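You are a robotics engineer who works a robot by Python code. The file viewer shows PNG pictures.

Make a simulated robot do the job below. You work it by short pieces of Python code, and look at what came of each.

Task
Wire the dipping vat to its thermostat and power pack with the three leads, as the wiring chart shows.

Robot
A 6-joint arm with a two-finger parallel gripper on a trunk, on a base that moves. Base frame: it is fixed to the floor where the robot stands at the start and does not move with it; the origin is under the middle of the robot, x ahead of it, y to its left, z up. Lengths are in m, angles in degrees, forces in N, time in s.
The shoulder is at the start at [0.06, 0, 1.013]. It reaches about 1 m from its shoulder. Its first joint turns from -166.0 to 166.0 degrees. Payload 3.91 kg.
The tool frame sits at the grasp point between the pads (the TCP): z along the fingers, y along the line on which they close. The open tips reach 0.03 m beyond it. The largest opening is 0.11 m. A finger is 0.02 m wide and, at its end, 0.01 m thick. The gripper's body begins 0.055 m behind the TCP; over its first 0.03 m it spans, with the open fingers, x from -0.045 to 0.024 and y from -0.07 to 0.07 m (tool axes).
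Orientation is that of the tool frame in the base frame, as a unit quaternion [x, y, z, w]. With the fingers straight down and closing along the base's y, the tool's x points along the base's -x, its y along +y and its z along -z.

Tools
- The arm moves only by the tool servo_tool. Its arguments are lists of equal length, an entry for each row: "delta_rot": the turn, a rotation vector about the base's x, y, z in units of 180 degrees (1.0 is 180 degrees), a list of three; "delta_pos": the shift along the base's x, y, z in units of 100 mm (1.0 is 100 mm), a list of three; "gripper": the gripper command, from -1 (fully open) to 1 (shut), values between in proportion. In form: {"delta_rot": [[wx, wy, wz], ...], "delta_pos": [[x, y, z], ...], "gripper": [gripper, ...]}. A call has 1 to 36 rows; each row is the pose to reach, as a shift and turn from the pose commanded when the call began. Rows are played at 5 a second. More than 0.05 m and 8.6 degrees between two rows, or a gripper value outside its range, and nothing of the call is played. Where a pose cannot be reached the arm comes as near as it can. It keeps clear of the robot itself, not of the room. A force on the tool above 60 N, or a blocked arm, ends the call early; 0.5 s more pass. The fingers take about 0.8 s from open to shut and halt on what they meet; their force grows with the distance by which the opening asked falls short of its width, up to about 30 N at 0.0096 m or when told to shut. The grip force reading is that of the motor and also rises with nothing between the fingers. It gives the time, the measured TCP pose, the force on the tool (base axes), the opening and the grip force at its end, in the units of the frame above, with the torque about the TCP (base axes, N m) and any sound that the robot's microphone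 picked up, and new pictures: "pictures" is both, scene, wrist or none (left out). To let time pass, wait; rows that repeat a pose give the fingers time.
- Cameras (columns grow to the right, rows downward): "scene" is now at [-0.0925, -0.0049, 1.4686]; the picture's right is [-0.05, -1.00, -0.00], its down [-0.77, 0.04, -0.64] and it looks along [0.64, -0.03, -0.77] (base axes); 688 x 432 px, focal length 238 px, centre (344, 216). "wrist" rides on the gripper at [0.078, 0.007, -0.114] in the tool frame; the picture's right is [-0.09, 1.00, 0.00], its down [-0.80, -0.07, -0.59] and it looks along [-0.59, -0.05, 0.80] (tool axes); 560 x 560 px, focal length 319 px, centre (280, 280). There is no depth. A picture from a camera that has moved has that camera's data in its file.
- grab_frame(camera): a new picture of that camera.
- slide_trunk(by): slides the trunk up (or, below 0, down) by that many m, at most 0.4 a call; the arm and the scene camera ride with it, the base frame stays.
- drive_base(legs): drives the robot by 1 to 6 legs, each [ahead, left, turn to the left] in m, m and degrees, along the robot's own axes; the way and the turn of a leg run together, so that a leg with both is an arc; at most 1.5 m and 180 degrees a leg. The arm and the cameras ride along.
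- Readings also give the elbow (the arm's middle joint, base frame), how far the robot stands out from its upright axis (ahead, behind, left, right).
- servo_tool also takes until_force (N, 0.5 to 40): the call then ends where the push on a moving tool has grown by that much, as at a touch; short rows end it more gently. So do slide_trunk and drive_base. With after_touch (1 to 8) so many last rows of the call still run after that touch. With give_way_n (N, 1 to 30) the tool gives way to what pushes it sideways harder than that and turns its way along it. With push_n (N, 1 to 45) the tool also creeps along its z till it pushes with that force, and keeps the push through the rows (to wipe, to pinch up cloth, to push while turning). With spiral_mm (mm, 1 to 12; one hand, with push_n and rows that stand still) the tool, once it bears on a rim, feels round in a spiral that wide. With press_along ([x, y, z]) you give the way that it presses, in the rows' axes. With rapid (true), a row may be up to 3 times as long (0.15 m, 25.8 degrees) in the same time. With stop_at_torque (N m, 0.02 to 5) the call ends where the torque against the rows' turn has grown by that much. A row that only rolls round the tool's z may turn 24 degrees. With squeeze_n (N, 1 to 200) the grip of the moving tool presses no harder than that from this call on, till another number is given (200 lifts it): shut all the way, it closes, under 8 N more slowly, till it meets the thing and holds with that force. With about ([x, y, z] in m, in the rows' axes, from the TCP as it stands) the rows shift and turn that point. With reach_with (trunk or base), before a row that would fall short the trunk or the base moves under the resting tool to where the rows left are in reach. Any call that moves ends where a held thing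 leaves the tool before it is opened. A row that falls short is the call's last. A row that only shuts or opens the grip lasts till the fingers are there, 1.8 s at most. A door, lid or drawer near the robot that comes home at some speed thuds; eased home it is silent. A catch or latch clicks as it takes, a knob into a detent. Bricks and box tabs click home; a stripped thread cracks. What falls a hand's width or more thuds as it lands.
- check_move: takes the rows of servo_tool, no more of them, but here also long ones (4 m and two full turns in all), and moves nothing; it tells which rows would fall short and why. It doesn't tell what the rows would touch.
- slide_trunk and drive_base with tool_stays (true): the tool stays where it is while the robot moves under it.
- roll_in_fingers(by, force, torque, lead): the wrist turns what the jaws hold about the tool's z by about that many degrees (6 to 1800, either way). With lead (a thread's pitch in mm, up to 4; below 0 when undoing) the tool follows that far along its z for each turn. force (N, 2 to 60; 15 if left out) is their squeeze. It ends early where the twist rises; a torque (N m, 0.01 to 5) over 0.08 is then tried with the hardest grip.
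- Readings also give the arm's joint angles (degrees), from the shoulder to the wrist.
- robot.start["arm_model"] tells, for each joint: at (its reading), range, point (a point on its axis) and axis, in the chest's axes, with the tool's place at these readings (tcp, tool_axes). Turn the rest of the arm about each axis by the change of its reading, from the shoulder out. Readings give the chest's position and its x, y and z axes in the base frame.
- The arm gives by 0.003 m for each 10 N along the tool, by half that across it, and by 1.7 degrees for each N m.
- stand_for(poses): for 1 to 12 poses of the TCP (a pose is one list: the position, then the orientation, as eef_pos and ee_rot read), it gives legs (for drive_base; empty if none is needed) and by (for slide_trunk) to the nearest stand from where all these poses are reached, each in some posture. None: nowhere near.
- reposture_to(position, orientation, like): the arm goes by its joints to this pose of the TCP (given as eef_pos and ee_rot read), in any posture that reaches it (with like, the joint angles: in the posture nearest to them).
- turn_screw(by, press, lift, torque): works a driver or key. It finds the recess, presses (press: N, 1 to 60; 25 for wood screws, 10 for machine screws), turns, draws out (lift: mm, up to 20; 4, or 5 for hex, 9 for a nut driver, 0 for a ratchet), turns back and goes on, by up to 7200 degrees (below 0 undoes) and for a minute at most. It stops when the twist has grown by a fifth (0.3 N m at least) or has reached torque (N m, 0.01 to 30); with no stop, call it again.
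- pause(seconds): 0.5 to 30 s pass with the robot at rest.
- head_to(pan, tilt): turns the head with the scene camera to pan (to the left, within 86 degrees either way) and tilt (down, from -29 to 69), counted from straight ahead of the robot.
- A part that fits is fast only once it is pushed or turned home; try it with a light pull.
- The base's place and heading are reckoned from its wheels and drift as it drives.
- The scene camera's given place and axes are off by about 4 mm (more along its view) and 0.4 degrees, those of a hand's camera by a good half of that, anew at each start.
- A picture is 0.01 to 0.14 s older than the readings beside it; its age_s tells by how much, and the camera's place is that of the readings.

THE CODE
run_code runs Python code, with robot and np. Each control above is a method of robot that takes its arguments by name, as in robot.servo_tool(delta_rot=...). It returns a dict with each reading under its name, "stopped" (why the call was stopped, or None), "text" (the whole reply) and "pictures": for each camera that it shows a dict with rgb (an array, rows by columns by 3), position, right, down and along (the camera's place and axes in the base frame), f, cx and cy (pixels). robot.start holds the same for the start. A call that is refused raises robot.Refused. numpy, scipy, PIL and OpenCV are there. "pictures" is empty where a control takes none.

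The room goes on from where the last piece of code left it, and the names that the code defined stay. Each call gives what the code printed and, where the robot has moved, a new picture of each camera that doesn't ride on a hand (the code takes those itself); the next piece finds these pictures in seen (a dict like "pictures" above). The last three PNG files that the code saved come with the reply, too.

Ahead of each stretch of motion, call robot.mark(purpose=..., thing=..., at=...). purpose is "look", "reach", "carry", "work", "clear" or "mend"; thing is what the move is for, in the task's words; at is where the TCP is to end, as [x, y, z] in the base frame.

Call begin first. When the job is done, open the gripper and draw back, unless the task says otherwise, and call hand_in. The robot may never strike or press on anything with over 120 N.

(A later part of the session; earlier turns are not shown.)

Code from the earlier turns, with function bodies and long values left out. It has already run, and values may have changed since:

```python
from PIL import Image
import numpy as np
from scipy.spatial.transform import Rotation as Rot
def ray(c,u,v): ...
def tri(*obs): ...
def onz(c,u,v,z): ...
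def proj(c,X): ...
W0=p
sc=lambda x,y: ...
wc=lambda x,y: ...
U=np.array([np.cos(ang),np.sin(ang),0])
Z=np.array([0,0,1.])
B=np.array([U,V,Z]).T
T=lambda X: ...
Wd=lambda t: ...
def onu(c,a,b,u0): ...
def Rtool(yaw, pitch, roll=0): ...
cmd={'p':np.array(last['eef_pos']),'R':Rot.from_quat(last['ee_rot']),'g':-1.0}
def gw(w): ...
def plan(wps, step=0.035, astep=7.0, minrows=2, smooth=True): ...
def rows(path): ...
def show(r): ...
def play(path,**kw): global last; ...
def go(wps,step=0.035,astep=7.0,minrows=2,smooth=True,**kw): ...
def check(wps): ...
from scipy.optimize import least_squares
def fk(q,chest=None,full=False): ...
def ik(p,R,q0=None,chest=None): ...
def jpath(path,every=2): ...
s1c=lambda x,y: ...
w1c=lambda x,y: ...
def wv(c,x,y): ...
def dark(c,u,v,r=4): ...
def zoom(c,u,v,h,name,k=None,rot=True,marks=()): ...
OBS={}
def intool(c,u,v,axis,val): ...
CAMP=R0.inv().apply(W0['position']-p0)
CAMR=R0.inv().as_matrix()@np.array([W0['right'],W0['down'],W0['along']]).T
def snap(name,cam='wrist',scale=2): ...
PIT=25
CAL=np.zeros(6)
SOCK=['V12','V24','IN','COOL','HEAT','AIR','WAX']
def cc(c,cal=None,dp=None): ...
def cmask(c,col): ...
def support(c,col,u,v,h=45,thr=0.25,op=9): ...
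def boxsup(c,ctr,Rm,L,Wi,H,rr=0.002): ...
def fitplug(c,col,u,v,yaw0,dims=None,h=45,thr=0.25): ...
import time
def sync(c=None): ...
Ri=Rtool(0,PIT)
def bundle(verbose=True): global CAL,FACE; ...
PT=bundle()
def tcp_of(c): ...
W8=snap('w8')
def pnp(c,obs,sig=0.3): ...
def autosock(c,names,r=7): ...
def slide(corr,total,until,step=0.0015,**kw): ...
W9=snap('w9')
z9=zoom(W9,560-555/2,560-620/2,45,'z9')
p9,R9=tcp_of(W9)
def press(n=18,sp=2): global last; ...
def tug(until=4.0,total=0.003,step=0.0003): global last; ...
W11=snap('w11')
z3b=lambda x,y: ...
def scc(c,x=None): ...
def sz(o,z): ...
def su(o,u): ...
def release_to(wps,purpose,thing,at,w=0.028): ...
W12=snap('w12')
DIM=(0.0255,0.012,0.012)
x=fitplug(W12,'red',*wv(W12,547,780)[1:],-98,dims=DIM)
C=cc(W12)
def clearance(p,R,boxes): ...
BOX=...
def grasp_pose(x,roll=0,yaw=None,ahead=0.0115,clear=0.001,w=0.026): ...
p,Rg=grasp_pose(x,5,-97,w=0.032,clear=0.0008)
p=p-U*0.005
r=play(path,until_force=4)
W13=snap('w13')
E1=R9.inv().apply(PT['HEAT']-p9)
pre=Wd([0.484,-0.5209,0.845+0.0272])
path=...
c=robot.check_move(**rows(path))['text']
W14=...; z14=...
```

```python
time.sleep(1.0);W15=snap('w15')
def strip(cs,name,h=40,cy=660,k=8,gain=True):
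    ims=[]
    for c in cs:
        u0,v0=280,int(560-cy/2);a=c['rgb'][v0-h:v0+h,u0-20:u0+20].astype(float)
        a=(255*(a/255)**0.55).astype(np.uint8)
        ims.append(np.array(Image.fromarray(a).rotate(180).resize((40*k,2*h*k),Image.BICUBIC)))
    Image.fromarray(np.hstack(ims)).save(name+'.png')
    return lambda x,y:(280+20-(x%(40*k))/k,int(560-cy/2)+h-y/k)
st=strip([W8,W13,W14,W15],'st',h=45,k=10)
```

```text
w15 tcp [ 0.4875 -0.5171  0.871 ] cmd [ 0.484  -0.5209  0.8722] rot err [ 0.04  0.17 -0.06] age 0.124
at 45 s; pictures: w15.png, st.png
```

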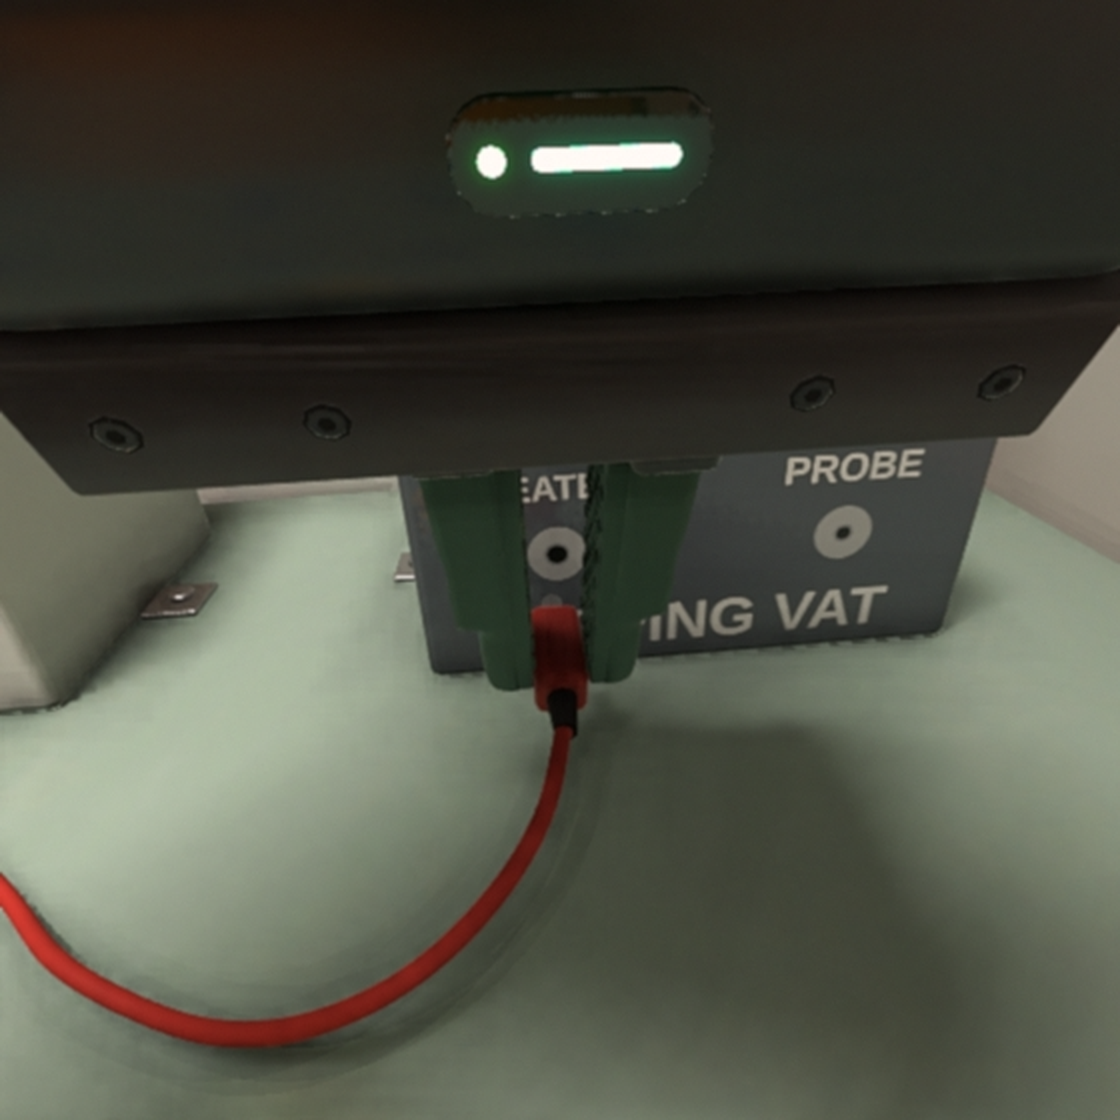

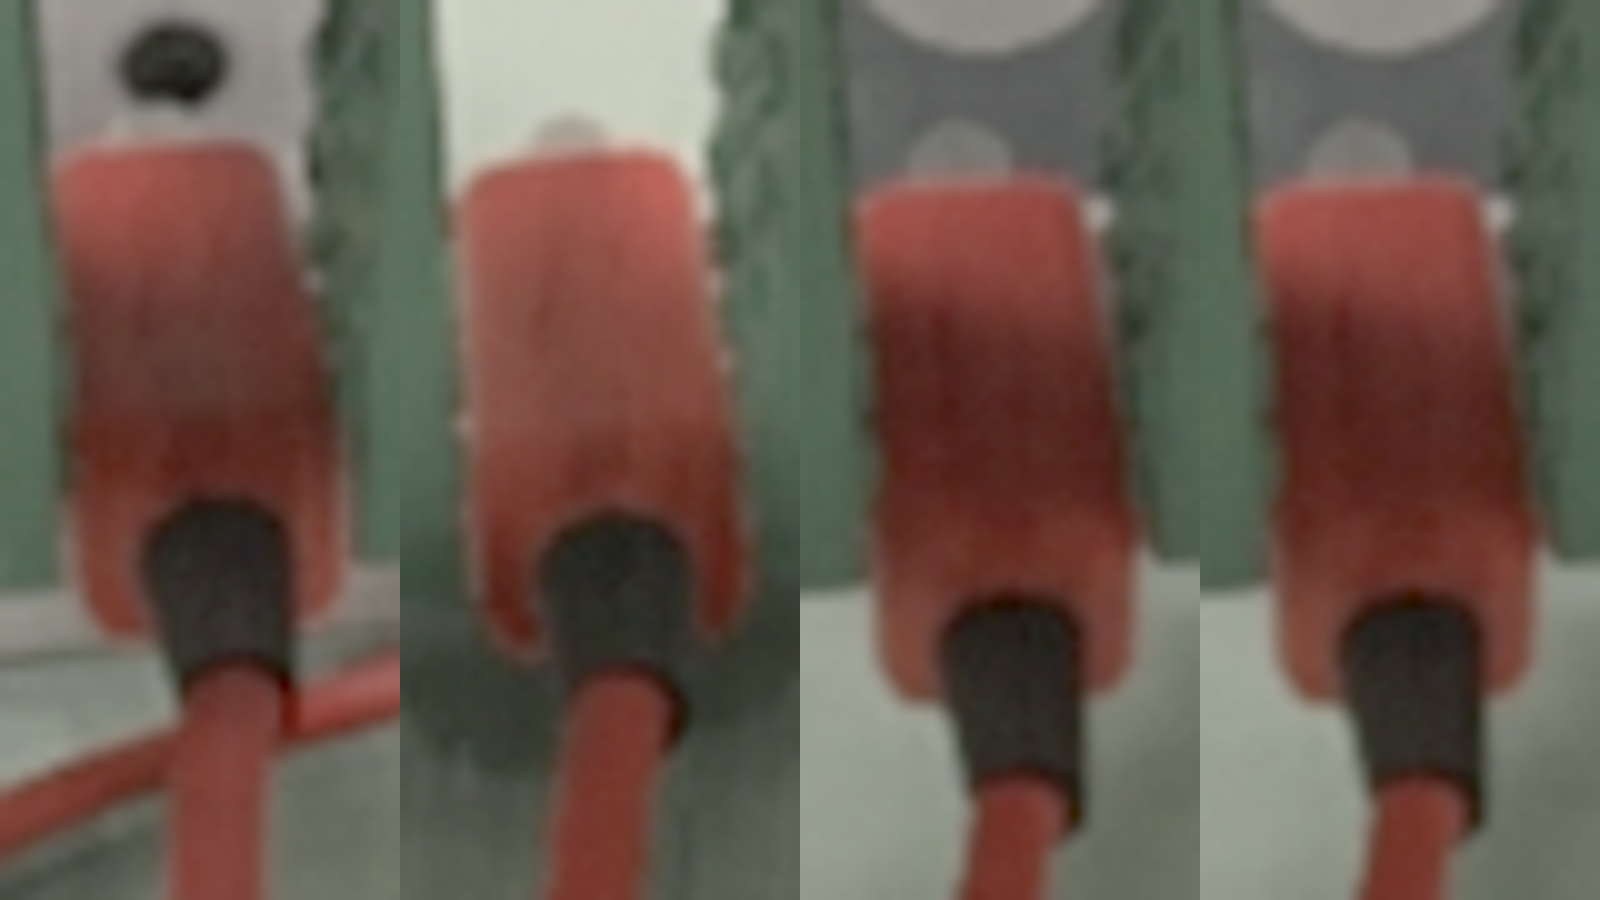

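```python
# side-plane model in a frame (ahead, left, up) from the TCP of a level hand at 25 degrees
M25=(Ri.inv().as_matrix()@B)          # (ahead,left,up) -> tool
CT=dict(position=CAMP+CAL[:3],f=W0['f'],cx=280,cy=280);_M=Rot.from_rotvec(CAL[3:]).as_matrix()@CAMR;CT.update(right=_M[:,0],down=_M[:,1],along=_M[:,2])
def feats(a,d,th,pin=(0.0215,0.00275)):
    out=[]
    for s__,h_,r_ in [(pin[0],0,pin[1]),(0.0108,0.004,0.002),(-0.01275,0.0033,0),(-0.0108,-0.004,-0.002),(-0.0225,0.0017,0)]:
        c_,s2=np.cos(np.radians(th)),np.sin(np.radians(th))
        X=M25@np.array([a+s__*c_-h_*s2,0,-d+s__*s2+h_*c_]);dep=(X-CT['position'])@CT['along']
        out.append((275-(proj(CT,X)[1]+r_*CT['f']/dep))*10)
    return np.array(out)
ref=np.array([108,146,494,632,665.]);a0,d0=0.0125,0.0260
print('model ref',feats(a0,d0,0))
off=ref-feats(a0,d0,0)
def fitin(obs,prior,sig=(0.002,0.002)):
    s_=least_squares(lambda x:np.concatenate([(feats(*x)+off-obs)/4,[(x[0]-prior[0])/sig[0],(x[1]-prior[1])/sig[1]]]),[a0,d0,0],x_scale=[.001,.001,1])
    print(s_.x,'res',(s_.fun[:5]*4).round(0));return s_.x
x13=fitin(np.array([114,157,508,652,668.]),(0.0145,0.027))
for pr in ((0.0145,0.029),(0.012,0.028),(0.016,0.031)): x14=fitin(np.array([121,180,593,698,775.]),pr)
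SOCK+=['HEATER','PROBE']
OBS['HEATER']=[z14(487,171),wv(W12,332,685),wv(W13,282,527)];OBS['PROBE']=[dark(*wv(W14,843,532),r=6),wv(W12,364,545)]
OBS['vfl']=[wv(W14,432,673),wv(W12,359,930),wv(W13,312,799)];OBS['vfr']=[wv(W14,943,629)]
PT.update(bundle(False))
for n in ('HEAT','HEATER','PROBE','vfl'): print(n,T(PT[n]),[(c['name'],(proj(cc(c),PT[n])-[u,v]).round(1).tolist()) for c,u,v in OBS[n]])
print(T(tcp_of(W14)[0]),T(onz(cc(W14),*OBS['vfr'][0][1:],FACE[3])))
```

```text
model ref [ 96.7237 152.4026 488.6736 630.1916 661.7638]
[ 0.0123  0.0265 -0.152 ] res [ 5. -0. -3. -9.  8.]
[0.0136 0.0302 8.0782] res [-3.  6. -6.  1.  2.]
[0.0123 0.0292 7.4604] res [-3.  4. -7.  3.  2.]
[0.0148 0.0311 8.6574] res [-4.  7. -5. -1.  2.]
cal mm [-2.6275 -0.4668  5.6204] deg [-0.0552  0.0363  0.0187] sd [0.8078 0.3868 1.224 ] finger [0.0106 0.0291 0.001 ] face u,slope,zs,zt [ 0.5428 -0.0026  0.8451  0.8033] [0.0005 0.0015 0.0011 0.0011] rms 0.5054767334169231
HEAT [ 0.5429 -0.2258  0.8451] [('w2', [-0.1, -0.0]), ('w7', [0.0, -0.0])]
HEATER [ 0.5436 -0.5205  0.8452] [('w14', [-0.1, -0.0]), ('w12', [-0.0, -0.2]), ('w13', [0.0, 0.1])]
PROBE [ 0.5439 -0.6101  0.8451] [('w14', [-0.0, 0.0]), ('w12', [0.0, -0.0])]
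vfl [ 0.5438 -0.4763  0.8033] [('w14', [0.6, -0.6]), ('w12', [0.4, 0.9]), ('w13', [-0.2, -0.2])]
[ 0.4869 -0.5171  0.8705] [ 0.5455 -0.6542  0.8033]
at 45 s; pictures: none, as the robot has not moved
```

```python
E2=M25@np.array([0.0366,-0.0002,-0.0268])
def approach(c,sock,E,Rn,gap=0.004,step=0.008):
    pc,Rc=tcp_of(c)
    target=PT[sock]-U*gap-Rn.apply(E)
    d=target-pc;print('move',T(d))
    dR=Rn*Rc.inv();print('turn',np.degrees(T(dR.as_rotvec())))
    go([(cmd['p']+d,Rn,1)],step=step,astep=3)
robot.mark(purpose='work',thing='red lead, push plug into HEATER',at=(PT['HEATER']+U*0.009-Rtool(0,17).apply(E2)).tolist())
approach(W14,'HEATER',E2,Rtool(0,17))
time.sleep(0.3);W16=snap('w16');z16=zoom(W16,560-555/2,560-620/2,45,'z16')
```

```text
move [ 0.0202 -0.0031  0.0063]
turn [-0.0432  7.782   0.0561]
t 46.2 T [ 0.5048 -0.5225  0.8761] F(T) [ 0.2 -0.4 -0.2] w 0.0118 gf 29.3 stop None J [16.4, 46.9, 0.0, 52.1, 13.4, 69.4, -49.1]
["joints allow a turn about the tool's z of: [220.0, -120.0]"]
w16 tcp [ 0.506  -0.5227  0.8771] cmd [ 0.5042 -0.524   0.8785] rot err [ 0.35 -0.3  -0.11] age 0.12
at 46 s; pictures: scene, w16.png, z16.png
```

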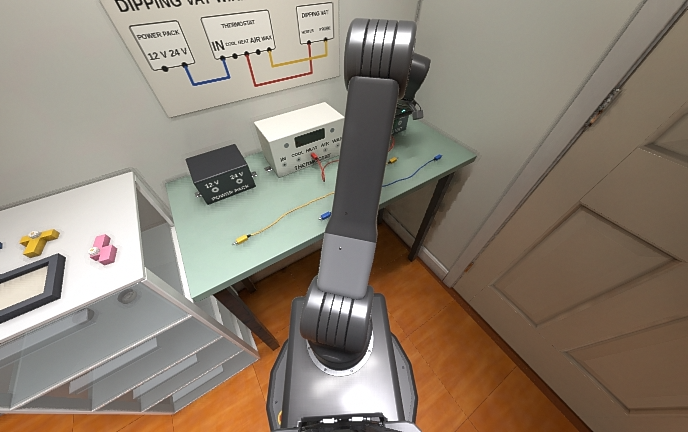

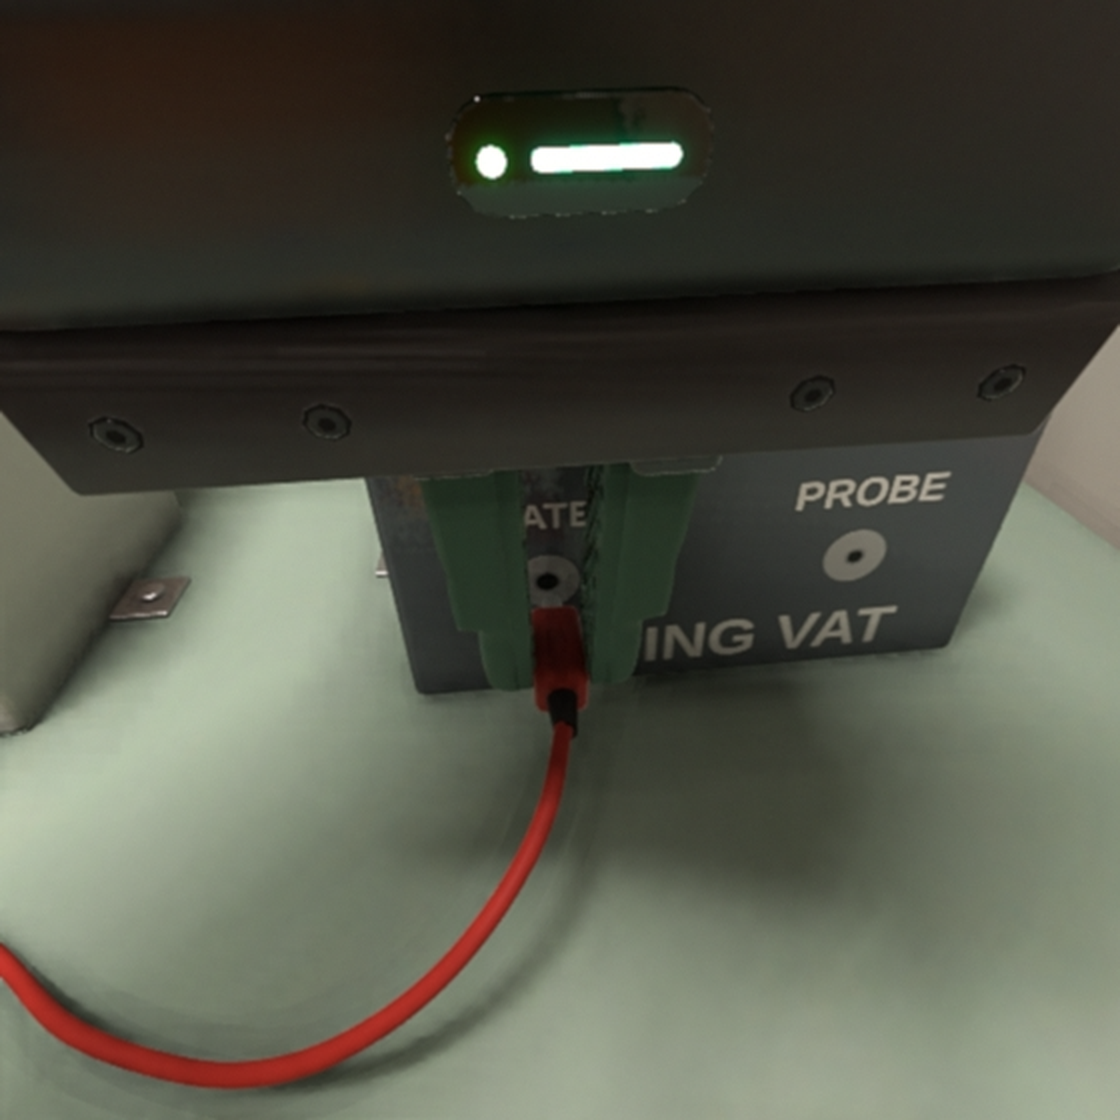

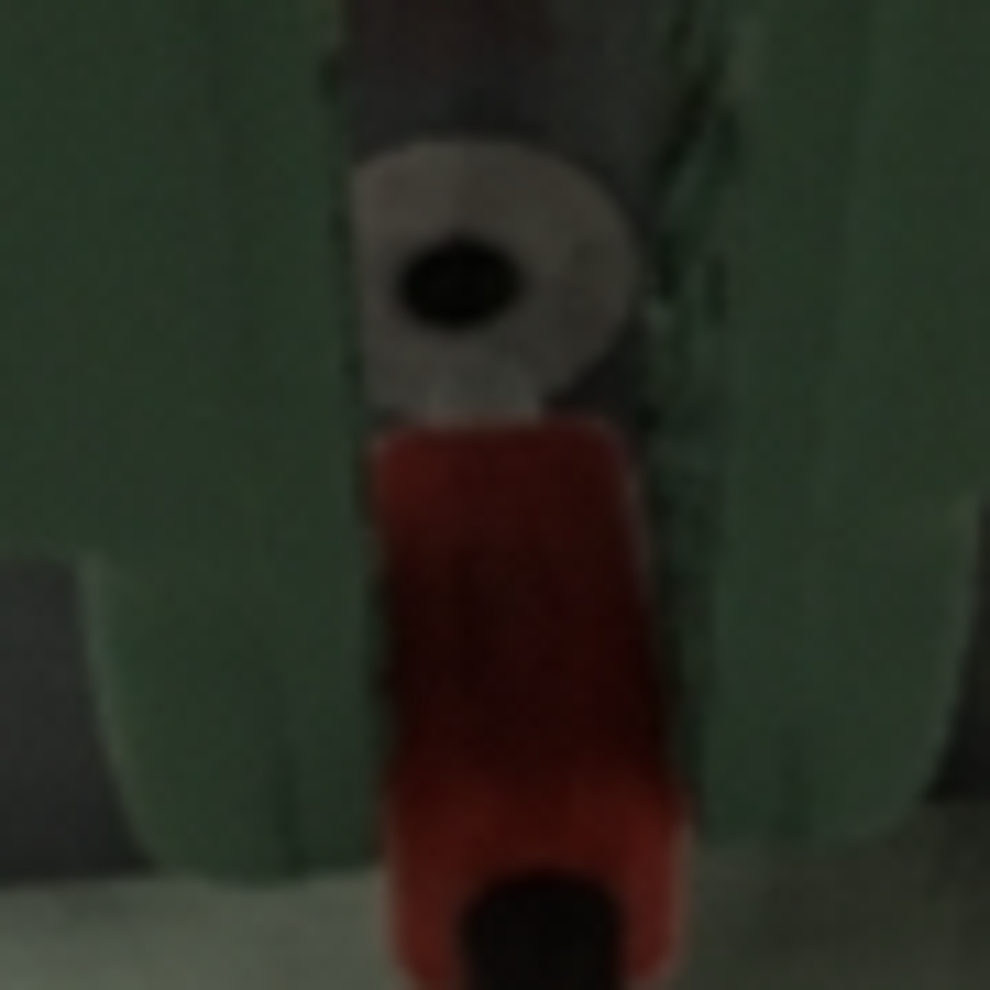

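```python
pnp(W16,[(PT['HEATER'],z16(461,283)[1:]),(PT['PROBE'],dark(*wv(W16,854,556),r=6)[1:]),(PT['vfl'],wv(W16,416,694)[1:])])
p16,R16=tcp_of(W16);print('diff',T(PT['HEATER']-p16-R16.apply(E2)))
print('E2 in picture',proj(CT,E2),'pin centre seen',z16(485,412)[1:],'E1',proj(CT,E1),z9(480,385)[1:])
st=strip([W9,W14,W16],'st',h=45,k=10)
```

```text
pnp [ 0.5058 -0.5213  0.8761] dp [-0.2787  1.4136 -1.0518] [-0.0353  0.0643  0.1108] res [ 0.   0.1  0.1  0.  -0.  -0.2]
diff [0.0052 0.0009 0.0006]
E2 in picture [283.8489 261.5985] pin centre seen (283.9090909090909, 257.54545454545456) E1 [284.5732 261.574 ] (284.3636363636364, 260.0)
at 46 s; pictures: st.png
```

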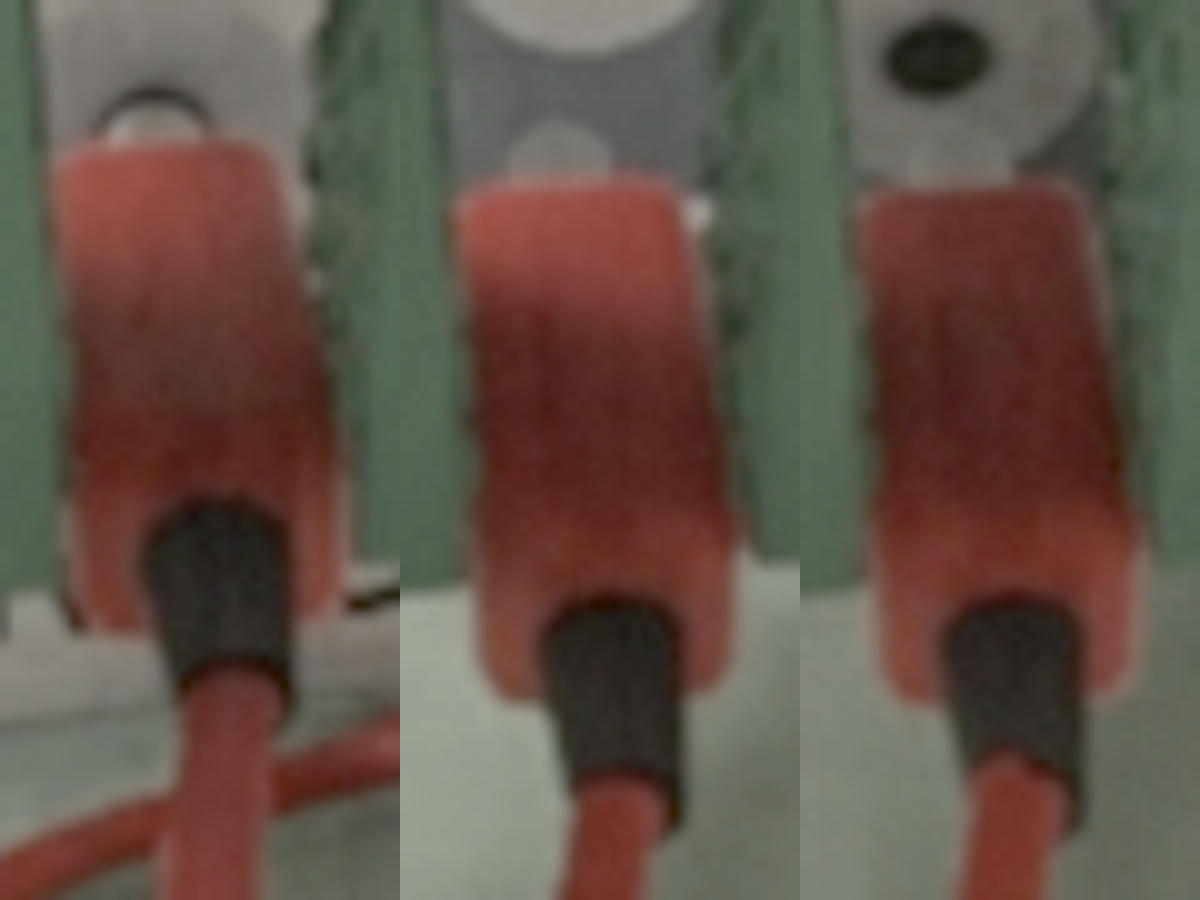

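```python
r=slide((0.0009,0.0011),0.016,4.5)
time.sleep(0.3);W17=snap('w17');z17=zoom(W17,560-555/2,560-620/2,45,'z17')
def vatpnp(c):
    o=[(PT['PROBE'],dark(c,*proj(cc(c),PT['PROBE']),r=5)[1:])]
    o=[(PT['PROBE'],dark(c,*o[0][1],r=5)[1:])]
    pnp(c,o)
vatpnp(W17);p17,R17=tcp_of(W17);print('diff',T(PT['HEATER']-p17-R17.apply(E2)))
st=strip([W9,W16,W17],'st',h=45,k=10)
```

```text
t 47.8 T [ 0.5089 -0.5215  0.8786] F(T) [-1.5 -3.  -0.2] w 0.0118 gf 29.7 stop stopped in row 5: the force on the tool changed by as much as was asked; the commanded pose now lies on the row's line, as far along as the tool got J [15.8, 47.0, 0.0, 51.5, 12.9, 69.7, -48.4]
["joints allow a turn about the tool's z of: [220.0, -120.0]", "stopped in row 5: the force on the tool changed by as much as was asked; the commanded pose now lies on the row's line, as far along as the tool got"]
stopped in row 5: the force on the tool changed by as much as was asked; the commanded pose now lies on the row's line, as far along as the tool got torque [-0.098   0.0095 -0.08  ]
w17 tcp [ 0.5114 -0.521   0.8797] cmd [ 0.5089 -0.5215  0.8786] rot err [-0.13 -0.06 -0.02] age 0.118
pnp [ 0.5119 -0.5193  0.8787] dp [ 0.4829  1.7382 -1.0001] [0.0496 0.0101 0.0191] res [ 0. -0.]
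diff [-0.0008 -0.0009 -0.0019]
at 48 s; pictures: scene, w17.png, z17.png, st.png
```

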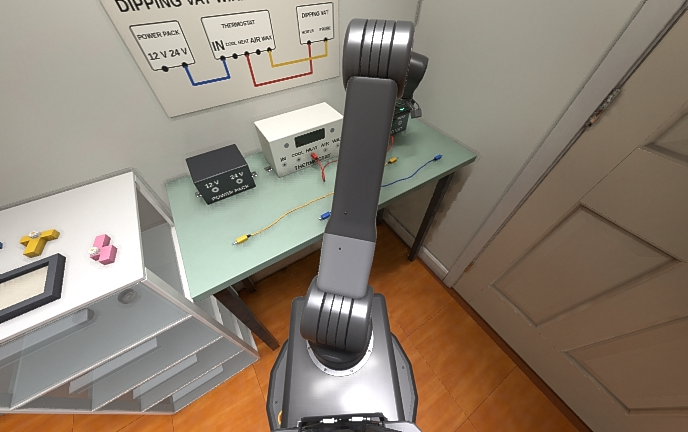

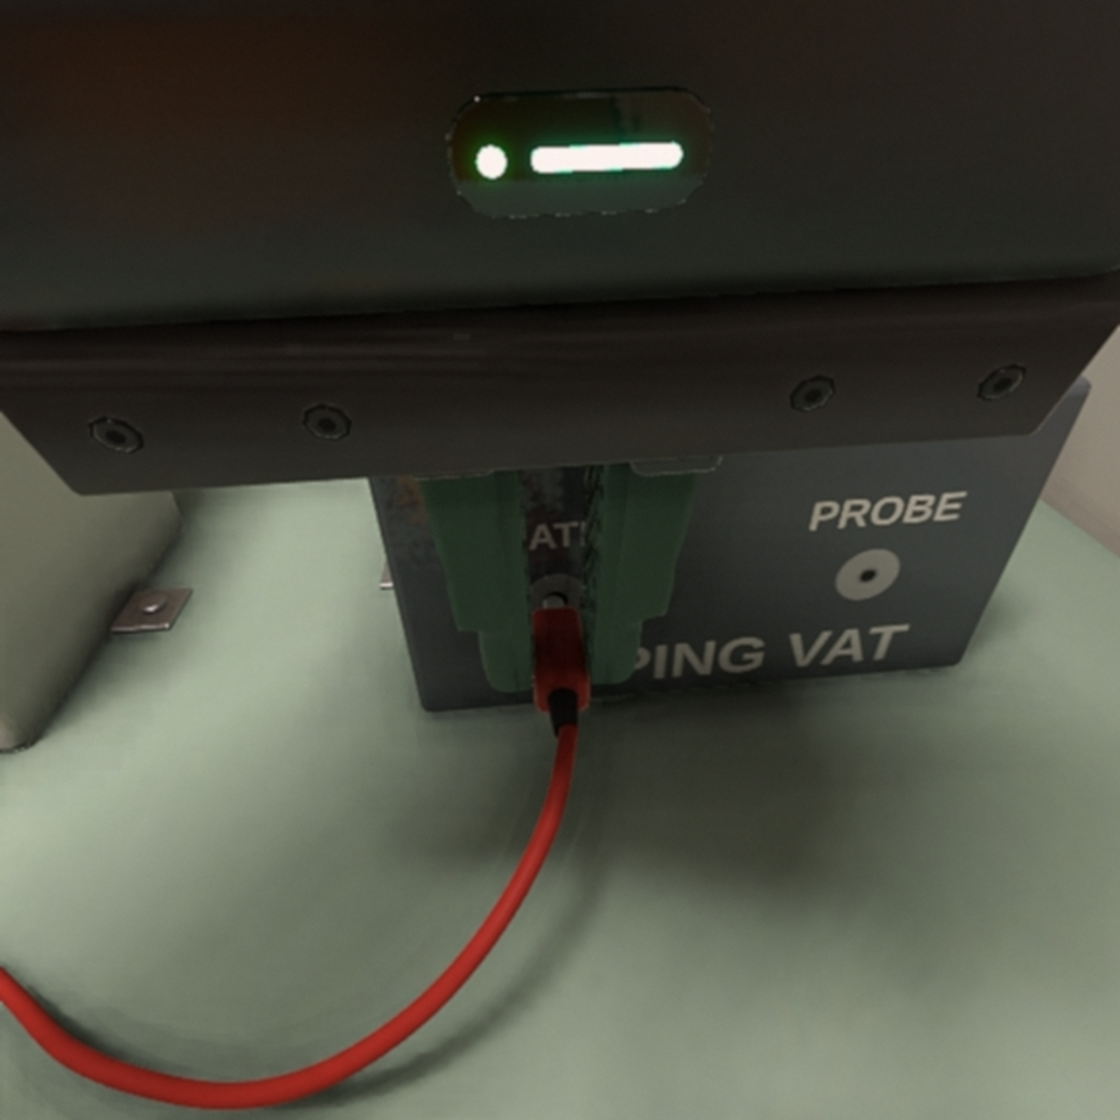

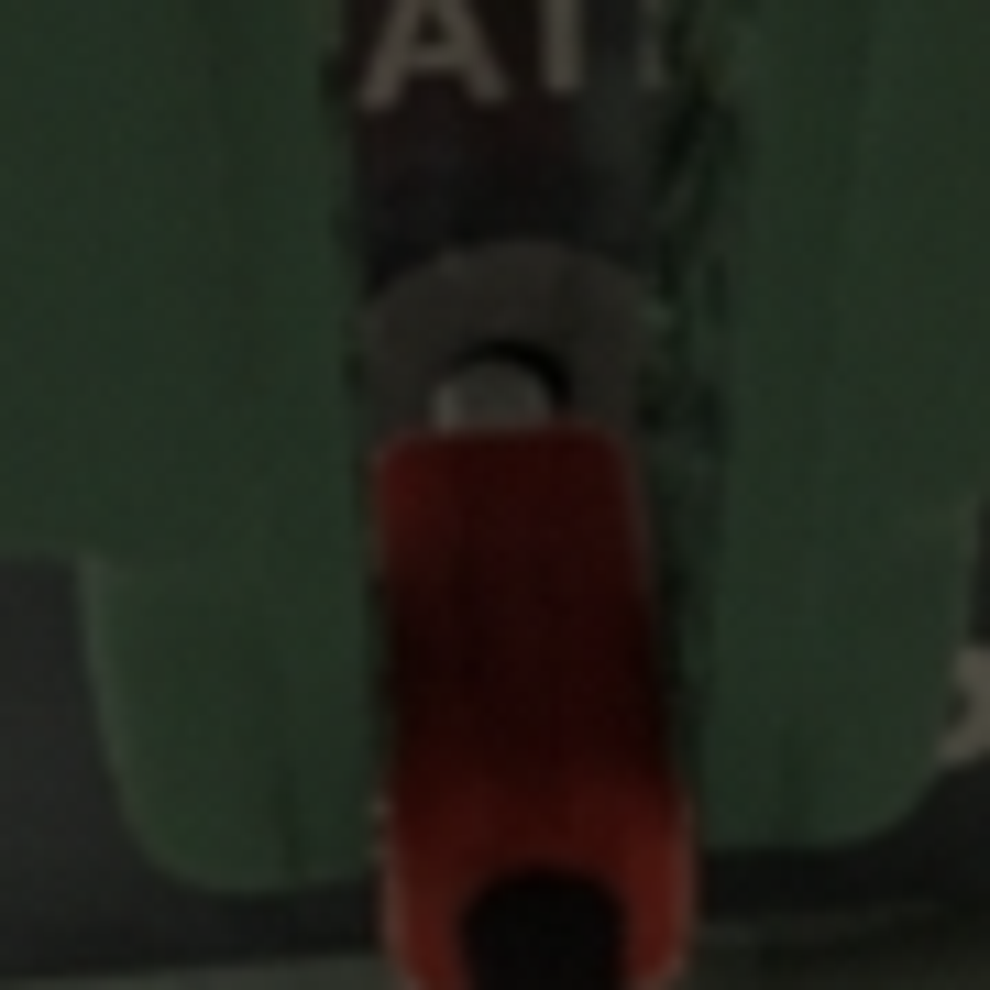

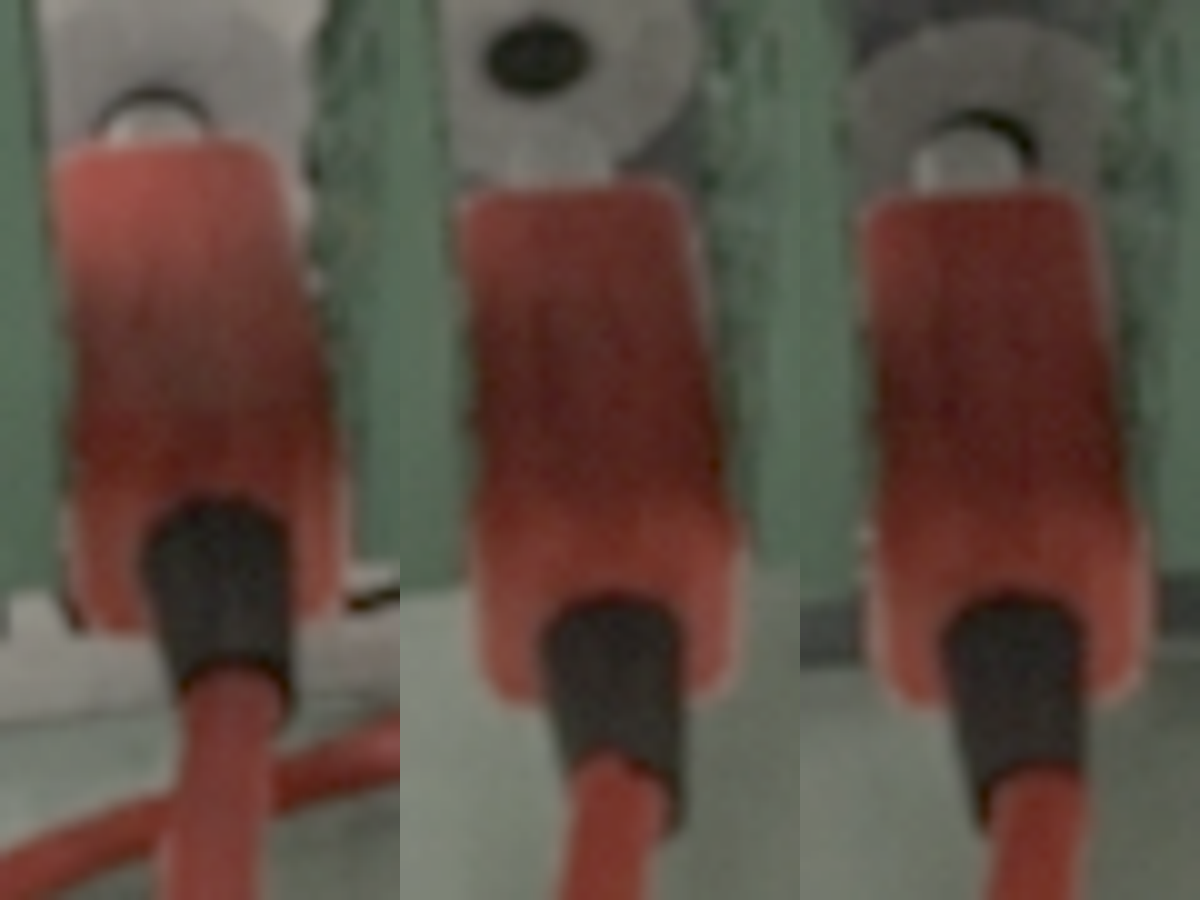

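```python
r=slide((-0.0008,0.0),0.020,15)
time.sleep(0.3);W18=snap('w18');z18=zoom(W18,560-555/2,560-620/2,45,'z18')
vatpnp(W18);p18,R18=tcp_of(W18);print('diff',T(PT['HEATER']-p18-R18.apply(E2)))
st=strip([W11,W17,W18],'st',h=45,k=10)
```

```text
t 50.7 T [ 0.5201 -0.5218  0.8788] F(T) [-5.1 -0.2  1.4] w 0.0119 gf 29.5 stop stopped in row 12: the force on the tool changed by as much as was asked; the commanded pose now lies on the row's line, as far along as the tool got J [15.1, 48.3, 0.0, 49.2, 12.2, 71.2, -47.5]
["joints allow a turn about the tool's z of: [220.0, -120.0]", 'heard: snap', "stopped in row 12: the force on the tool changed by as much as was asked; the commanded pose now lies on the row's line, as far along as the tool got"]
stopped in row 12: the force on the tool changed by as much as was asked; the commanded pose now lies on the row's line, as far along as the tool got torque [0.0307 0.0746 0.04  ]
w18 tcp [ 0.5211 -0.5217  0.8802] cmd [ 0.5201 -0.5218  0.8788] rot err [-0.03 -0.05 -0.03] age 0.118
pnp [ 0.5211 -0.5206  0.879 ] dp [ 0.0132  1.1726 -1.2722] [0.0515 0.0104 0.0065] res [ 0. -0.]
diff [-0.0097  0.0001 -0.0018]
at 51 s; pictures: scene, w18.png, z18.png, st.png
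```

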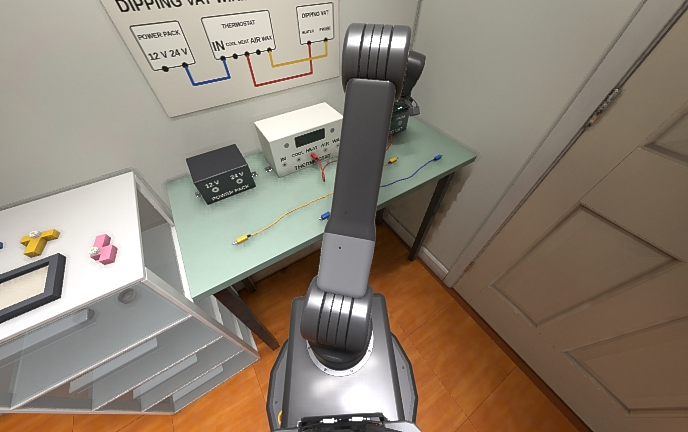

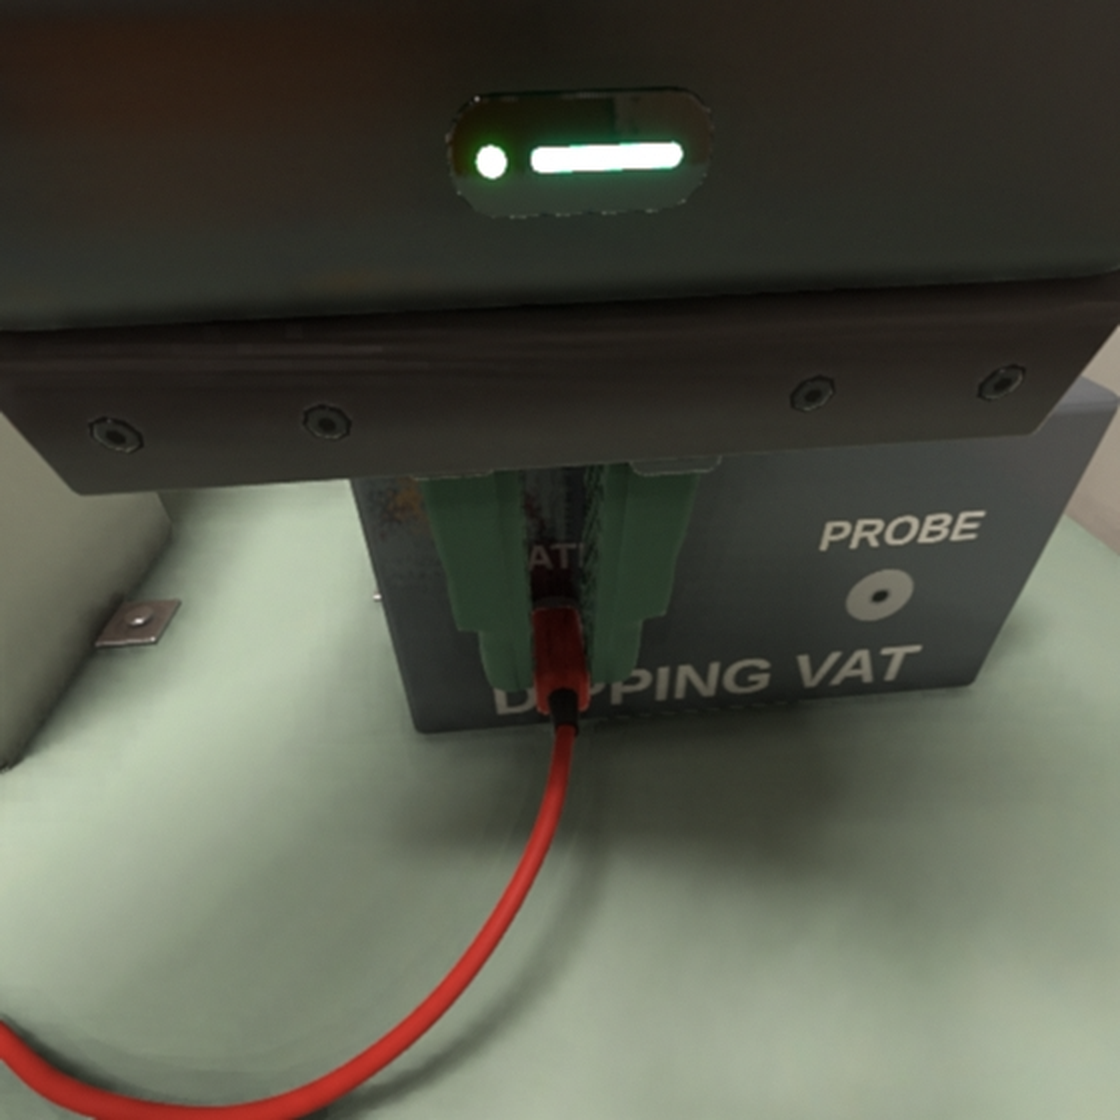

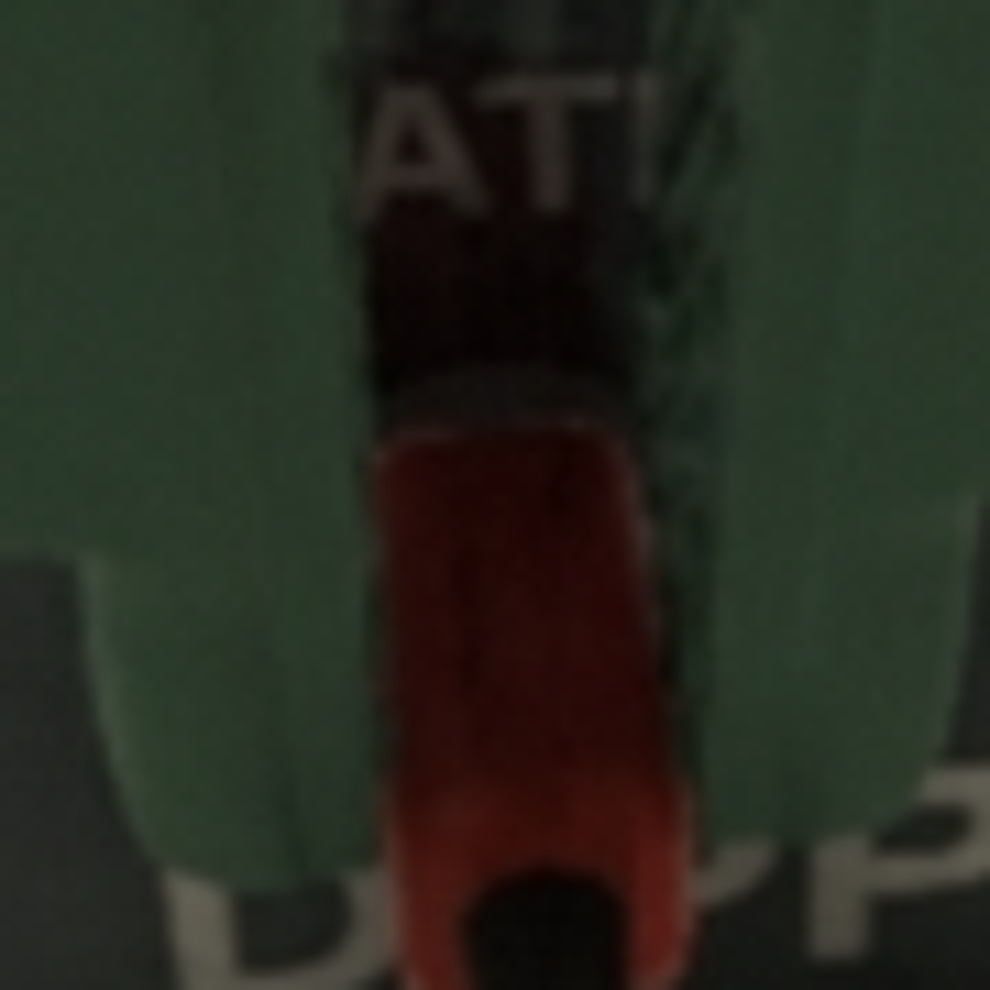

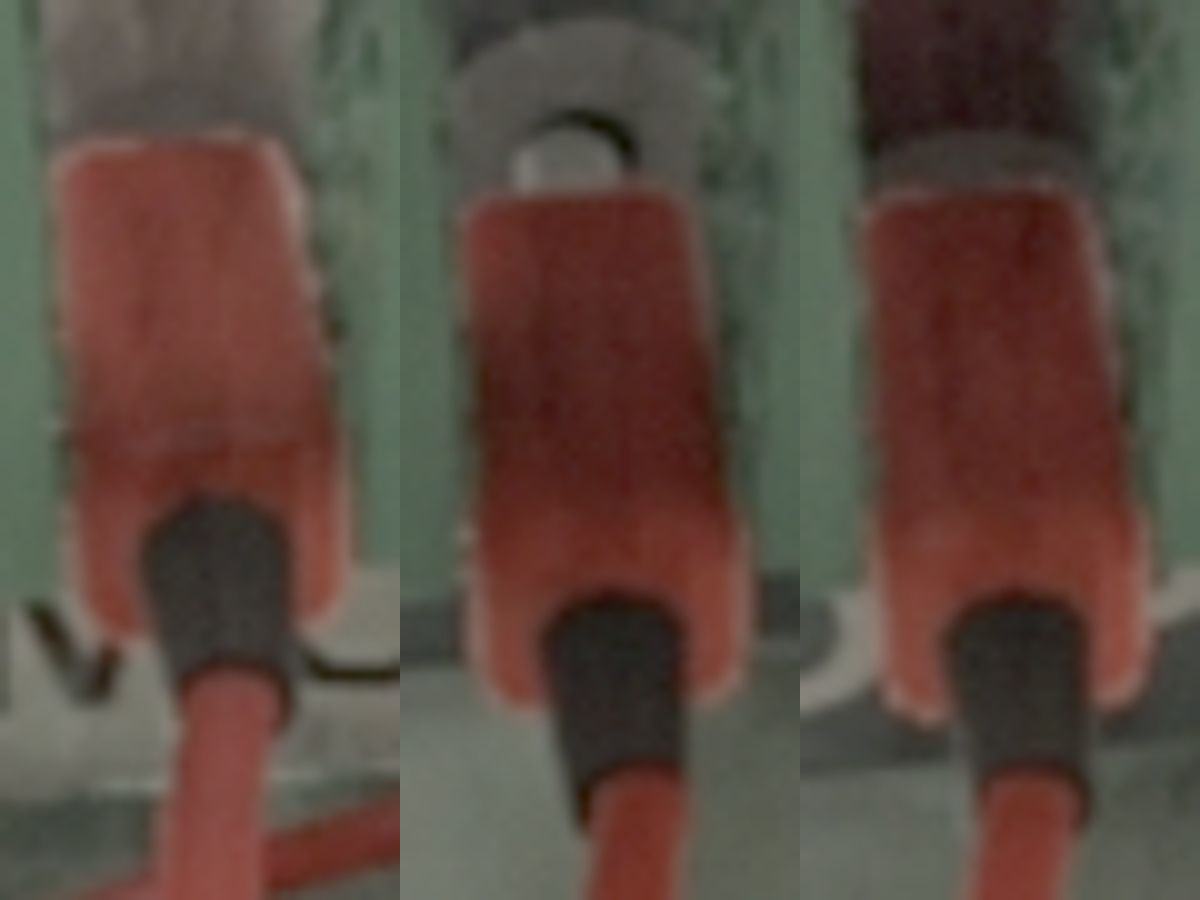

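```python
robot.mark(purpose='work',thing='red lead, light pull on the plug in HEATER',at=(p18-U*0.001).tolist())
r=tug(7.5,0.005,0.0005)
time.sleep(0.2);W19=snap('w19')
vatpnp(W19);p19,R19=tcp_of(W19);print('diff',T(PT['HEATER']-p19-R19.apply(E2)))
for a in [(5,1030),(80,1095),(200,1115),(320,1100),(440,1005)]: print([T(onz(cc(W18),*wv(W18,*a)[1:],z)) for z in (0.805,0.82)])
S5=robot.grab_frame(camera='scene')['pictures']['scene']
z5=zoom(S5,345,175,100,'s5',rot=False)
```

```text
t 53.3 T [ 0.5195 -0.522   0.8784] F(T) [ 2.7  0.9 -0.7] w 0.0119 gf 29.6 stop stopped in row 10: the force on the tool changed by as much as was asked; the commanded pose now lies on the row's line, as far along as the tool got J [15.4, 48.1, 0.0, 49.6, 13.2, 70.7, -48.1]
["joints allow a turn about the tool's z of: [220.0, -120.0]", "stopped in row 10: the force on the tool changed by as much as was asked; the commanded pose now lies on the row's line, as far along as the tool got"]
w19 tcp [ 0.5189 -0.5227  0.8784] cmd [ 0.5201 -0.5218  0.8788] rot err [ 0.27 -0.82 -0.09] age 0.106
pnp [ 0.5204 -0.5209  0.8789] dp [1.5205 1.8325 0.4085] [-0.0067 -0.018   0.0442] res [0. 0.]
diff [-0.0094  0.0003 -0.0021]
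[array([ 0.4748, -0.3973,  0.805 ]), array([ 0.4694, -0.4086,  0.82  ])]
[array([ 0.4621, -0.419 ,  0.805 ]), array([ 0.4578, -0.4282,  0.82  ])]
[array([ 0.4568, -0.444 ,  0.805 ]), array([ 0.4531, -0.4508,  0.82  ])]
[array([ 0.457 , -0.4667,  0.805 ]), array([ 0.4533, -0.4714,  0.82  ])]
[array([ 0.4709, -0.489 ,  0.805 ]), array([ 0.4659, -0.4915,  0.82  ])]
at 53 s; pictures: scene, w19.png, s5.png
```

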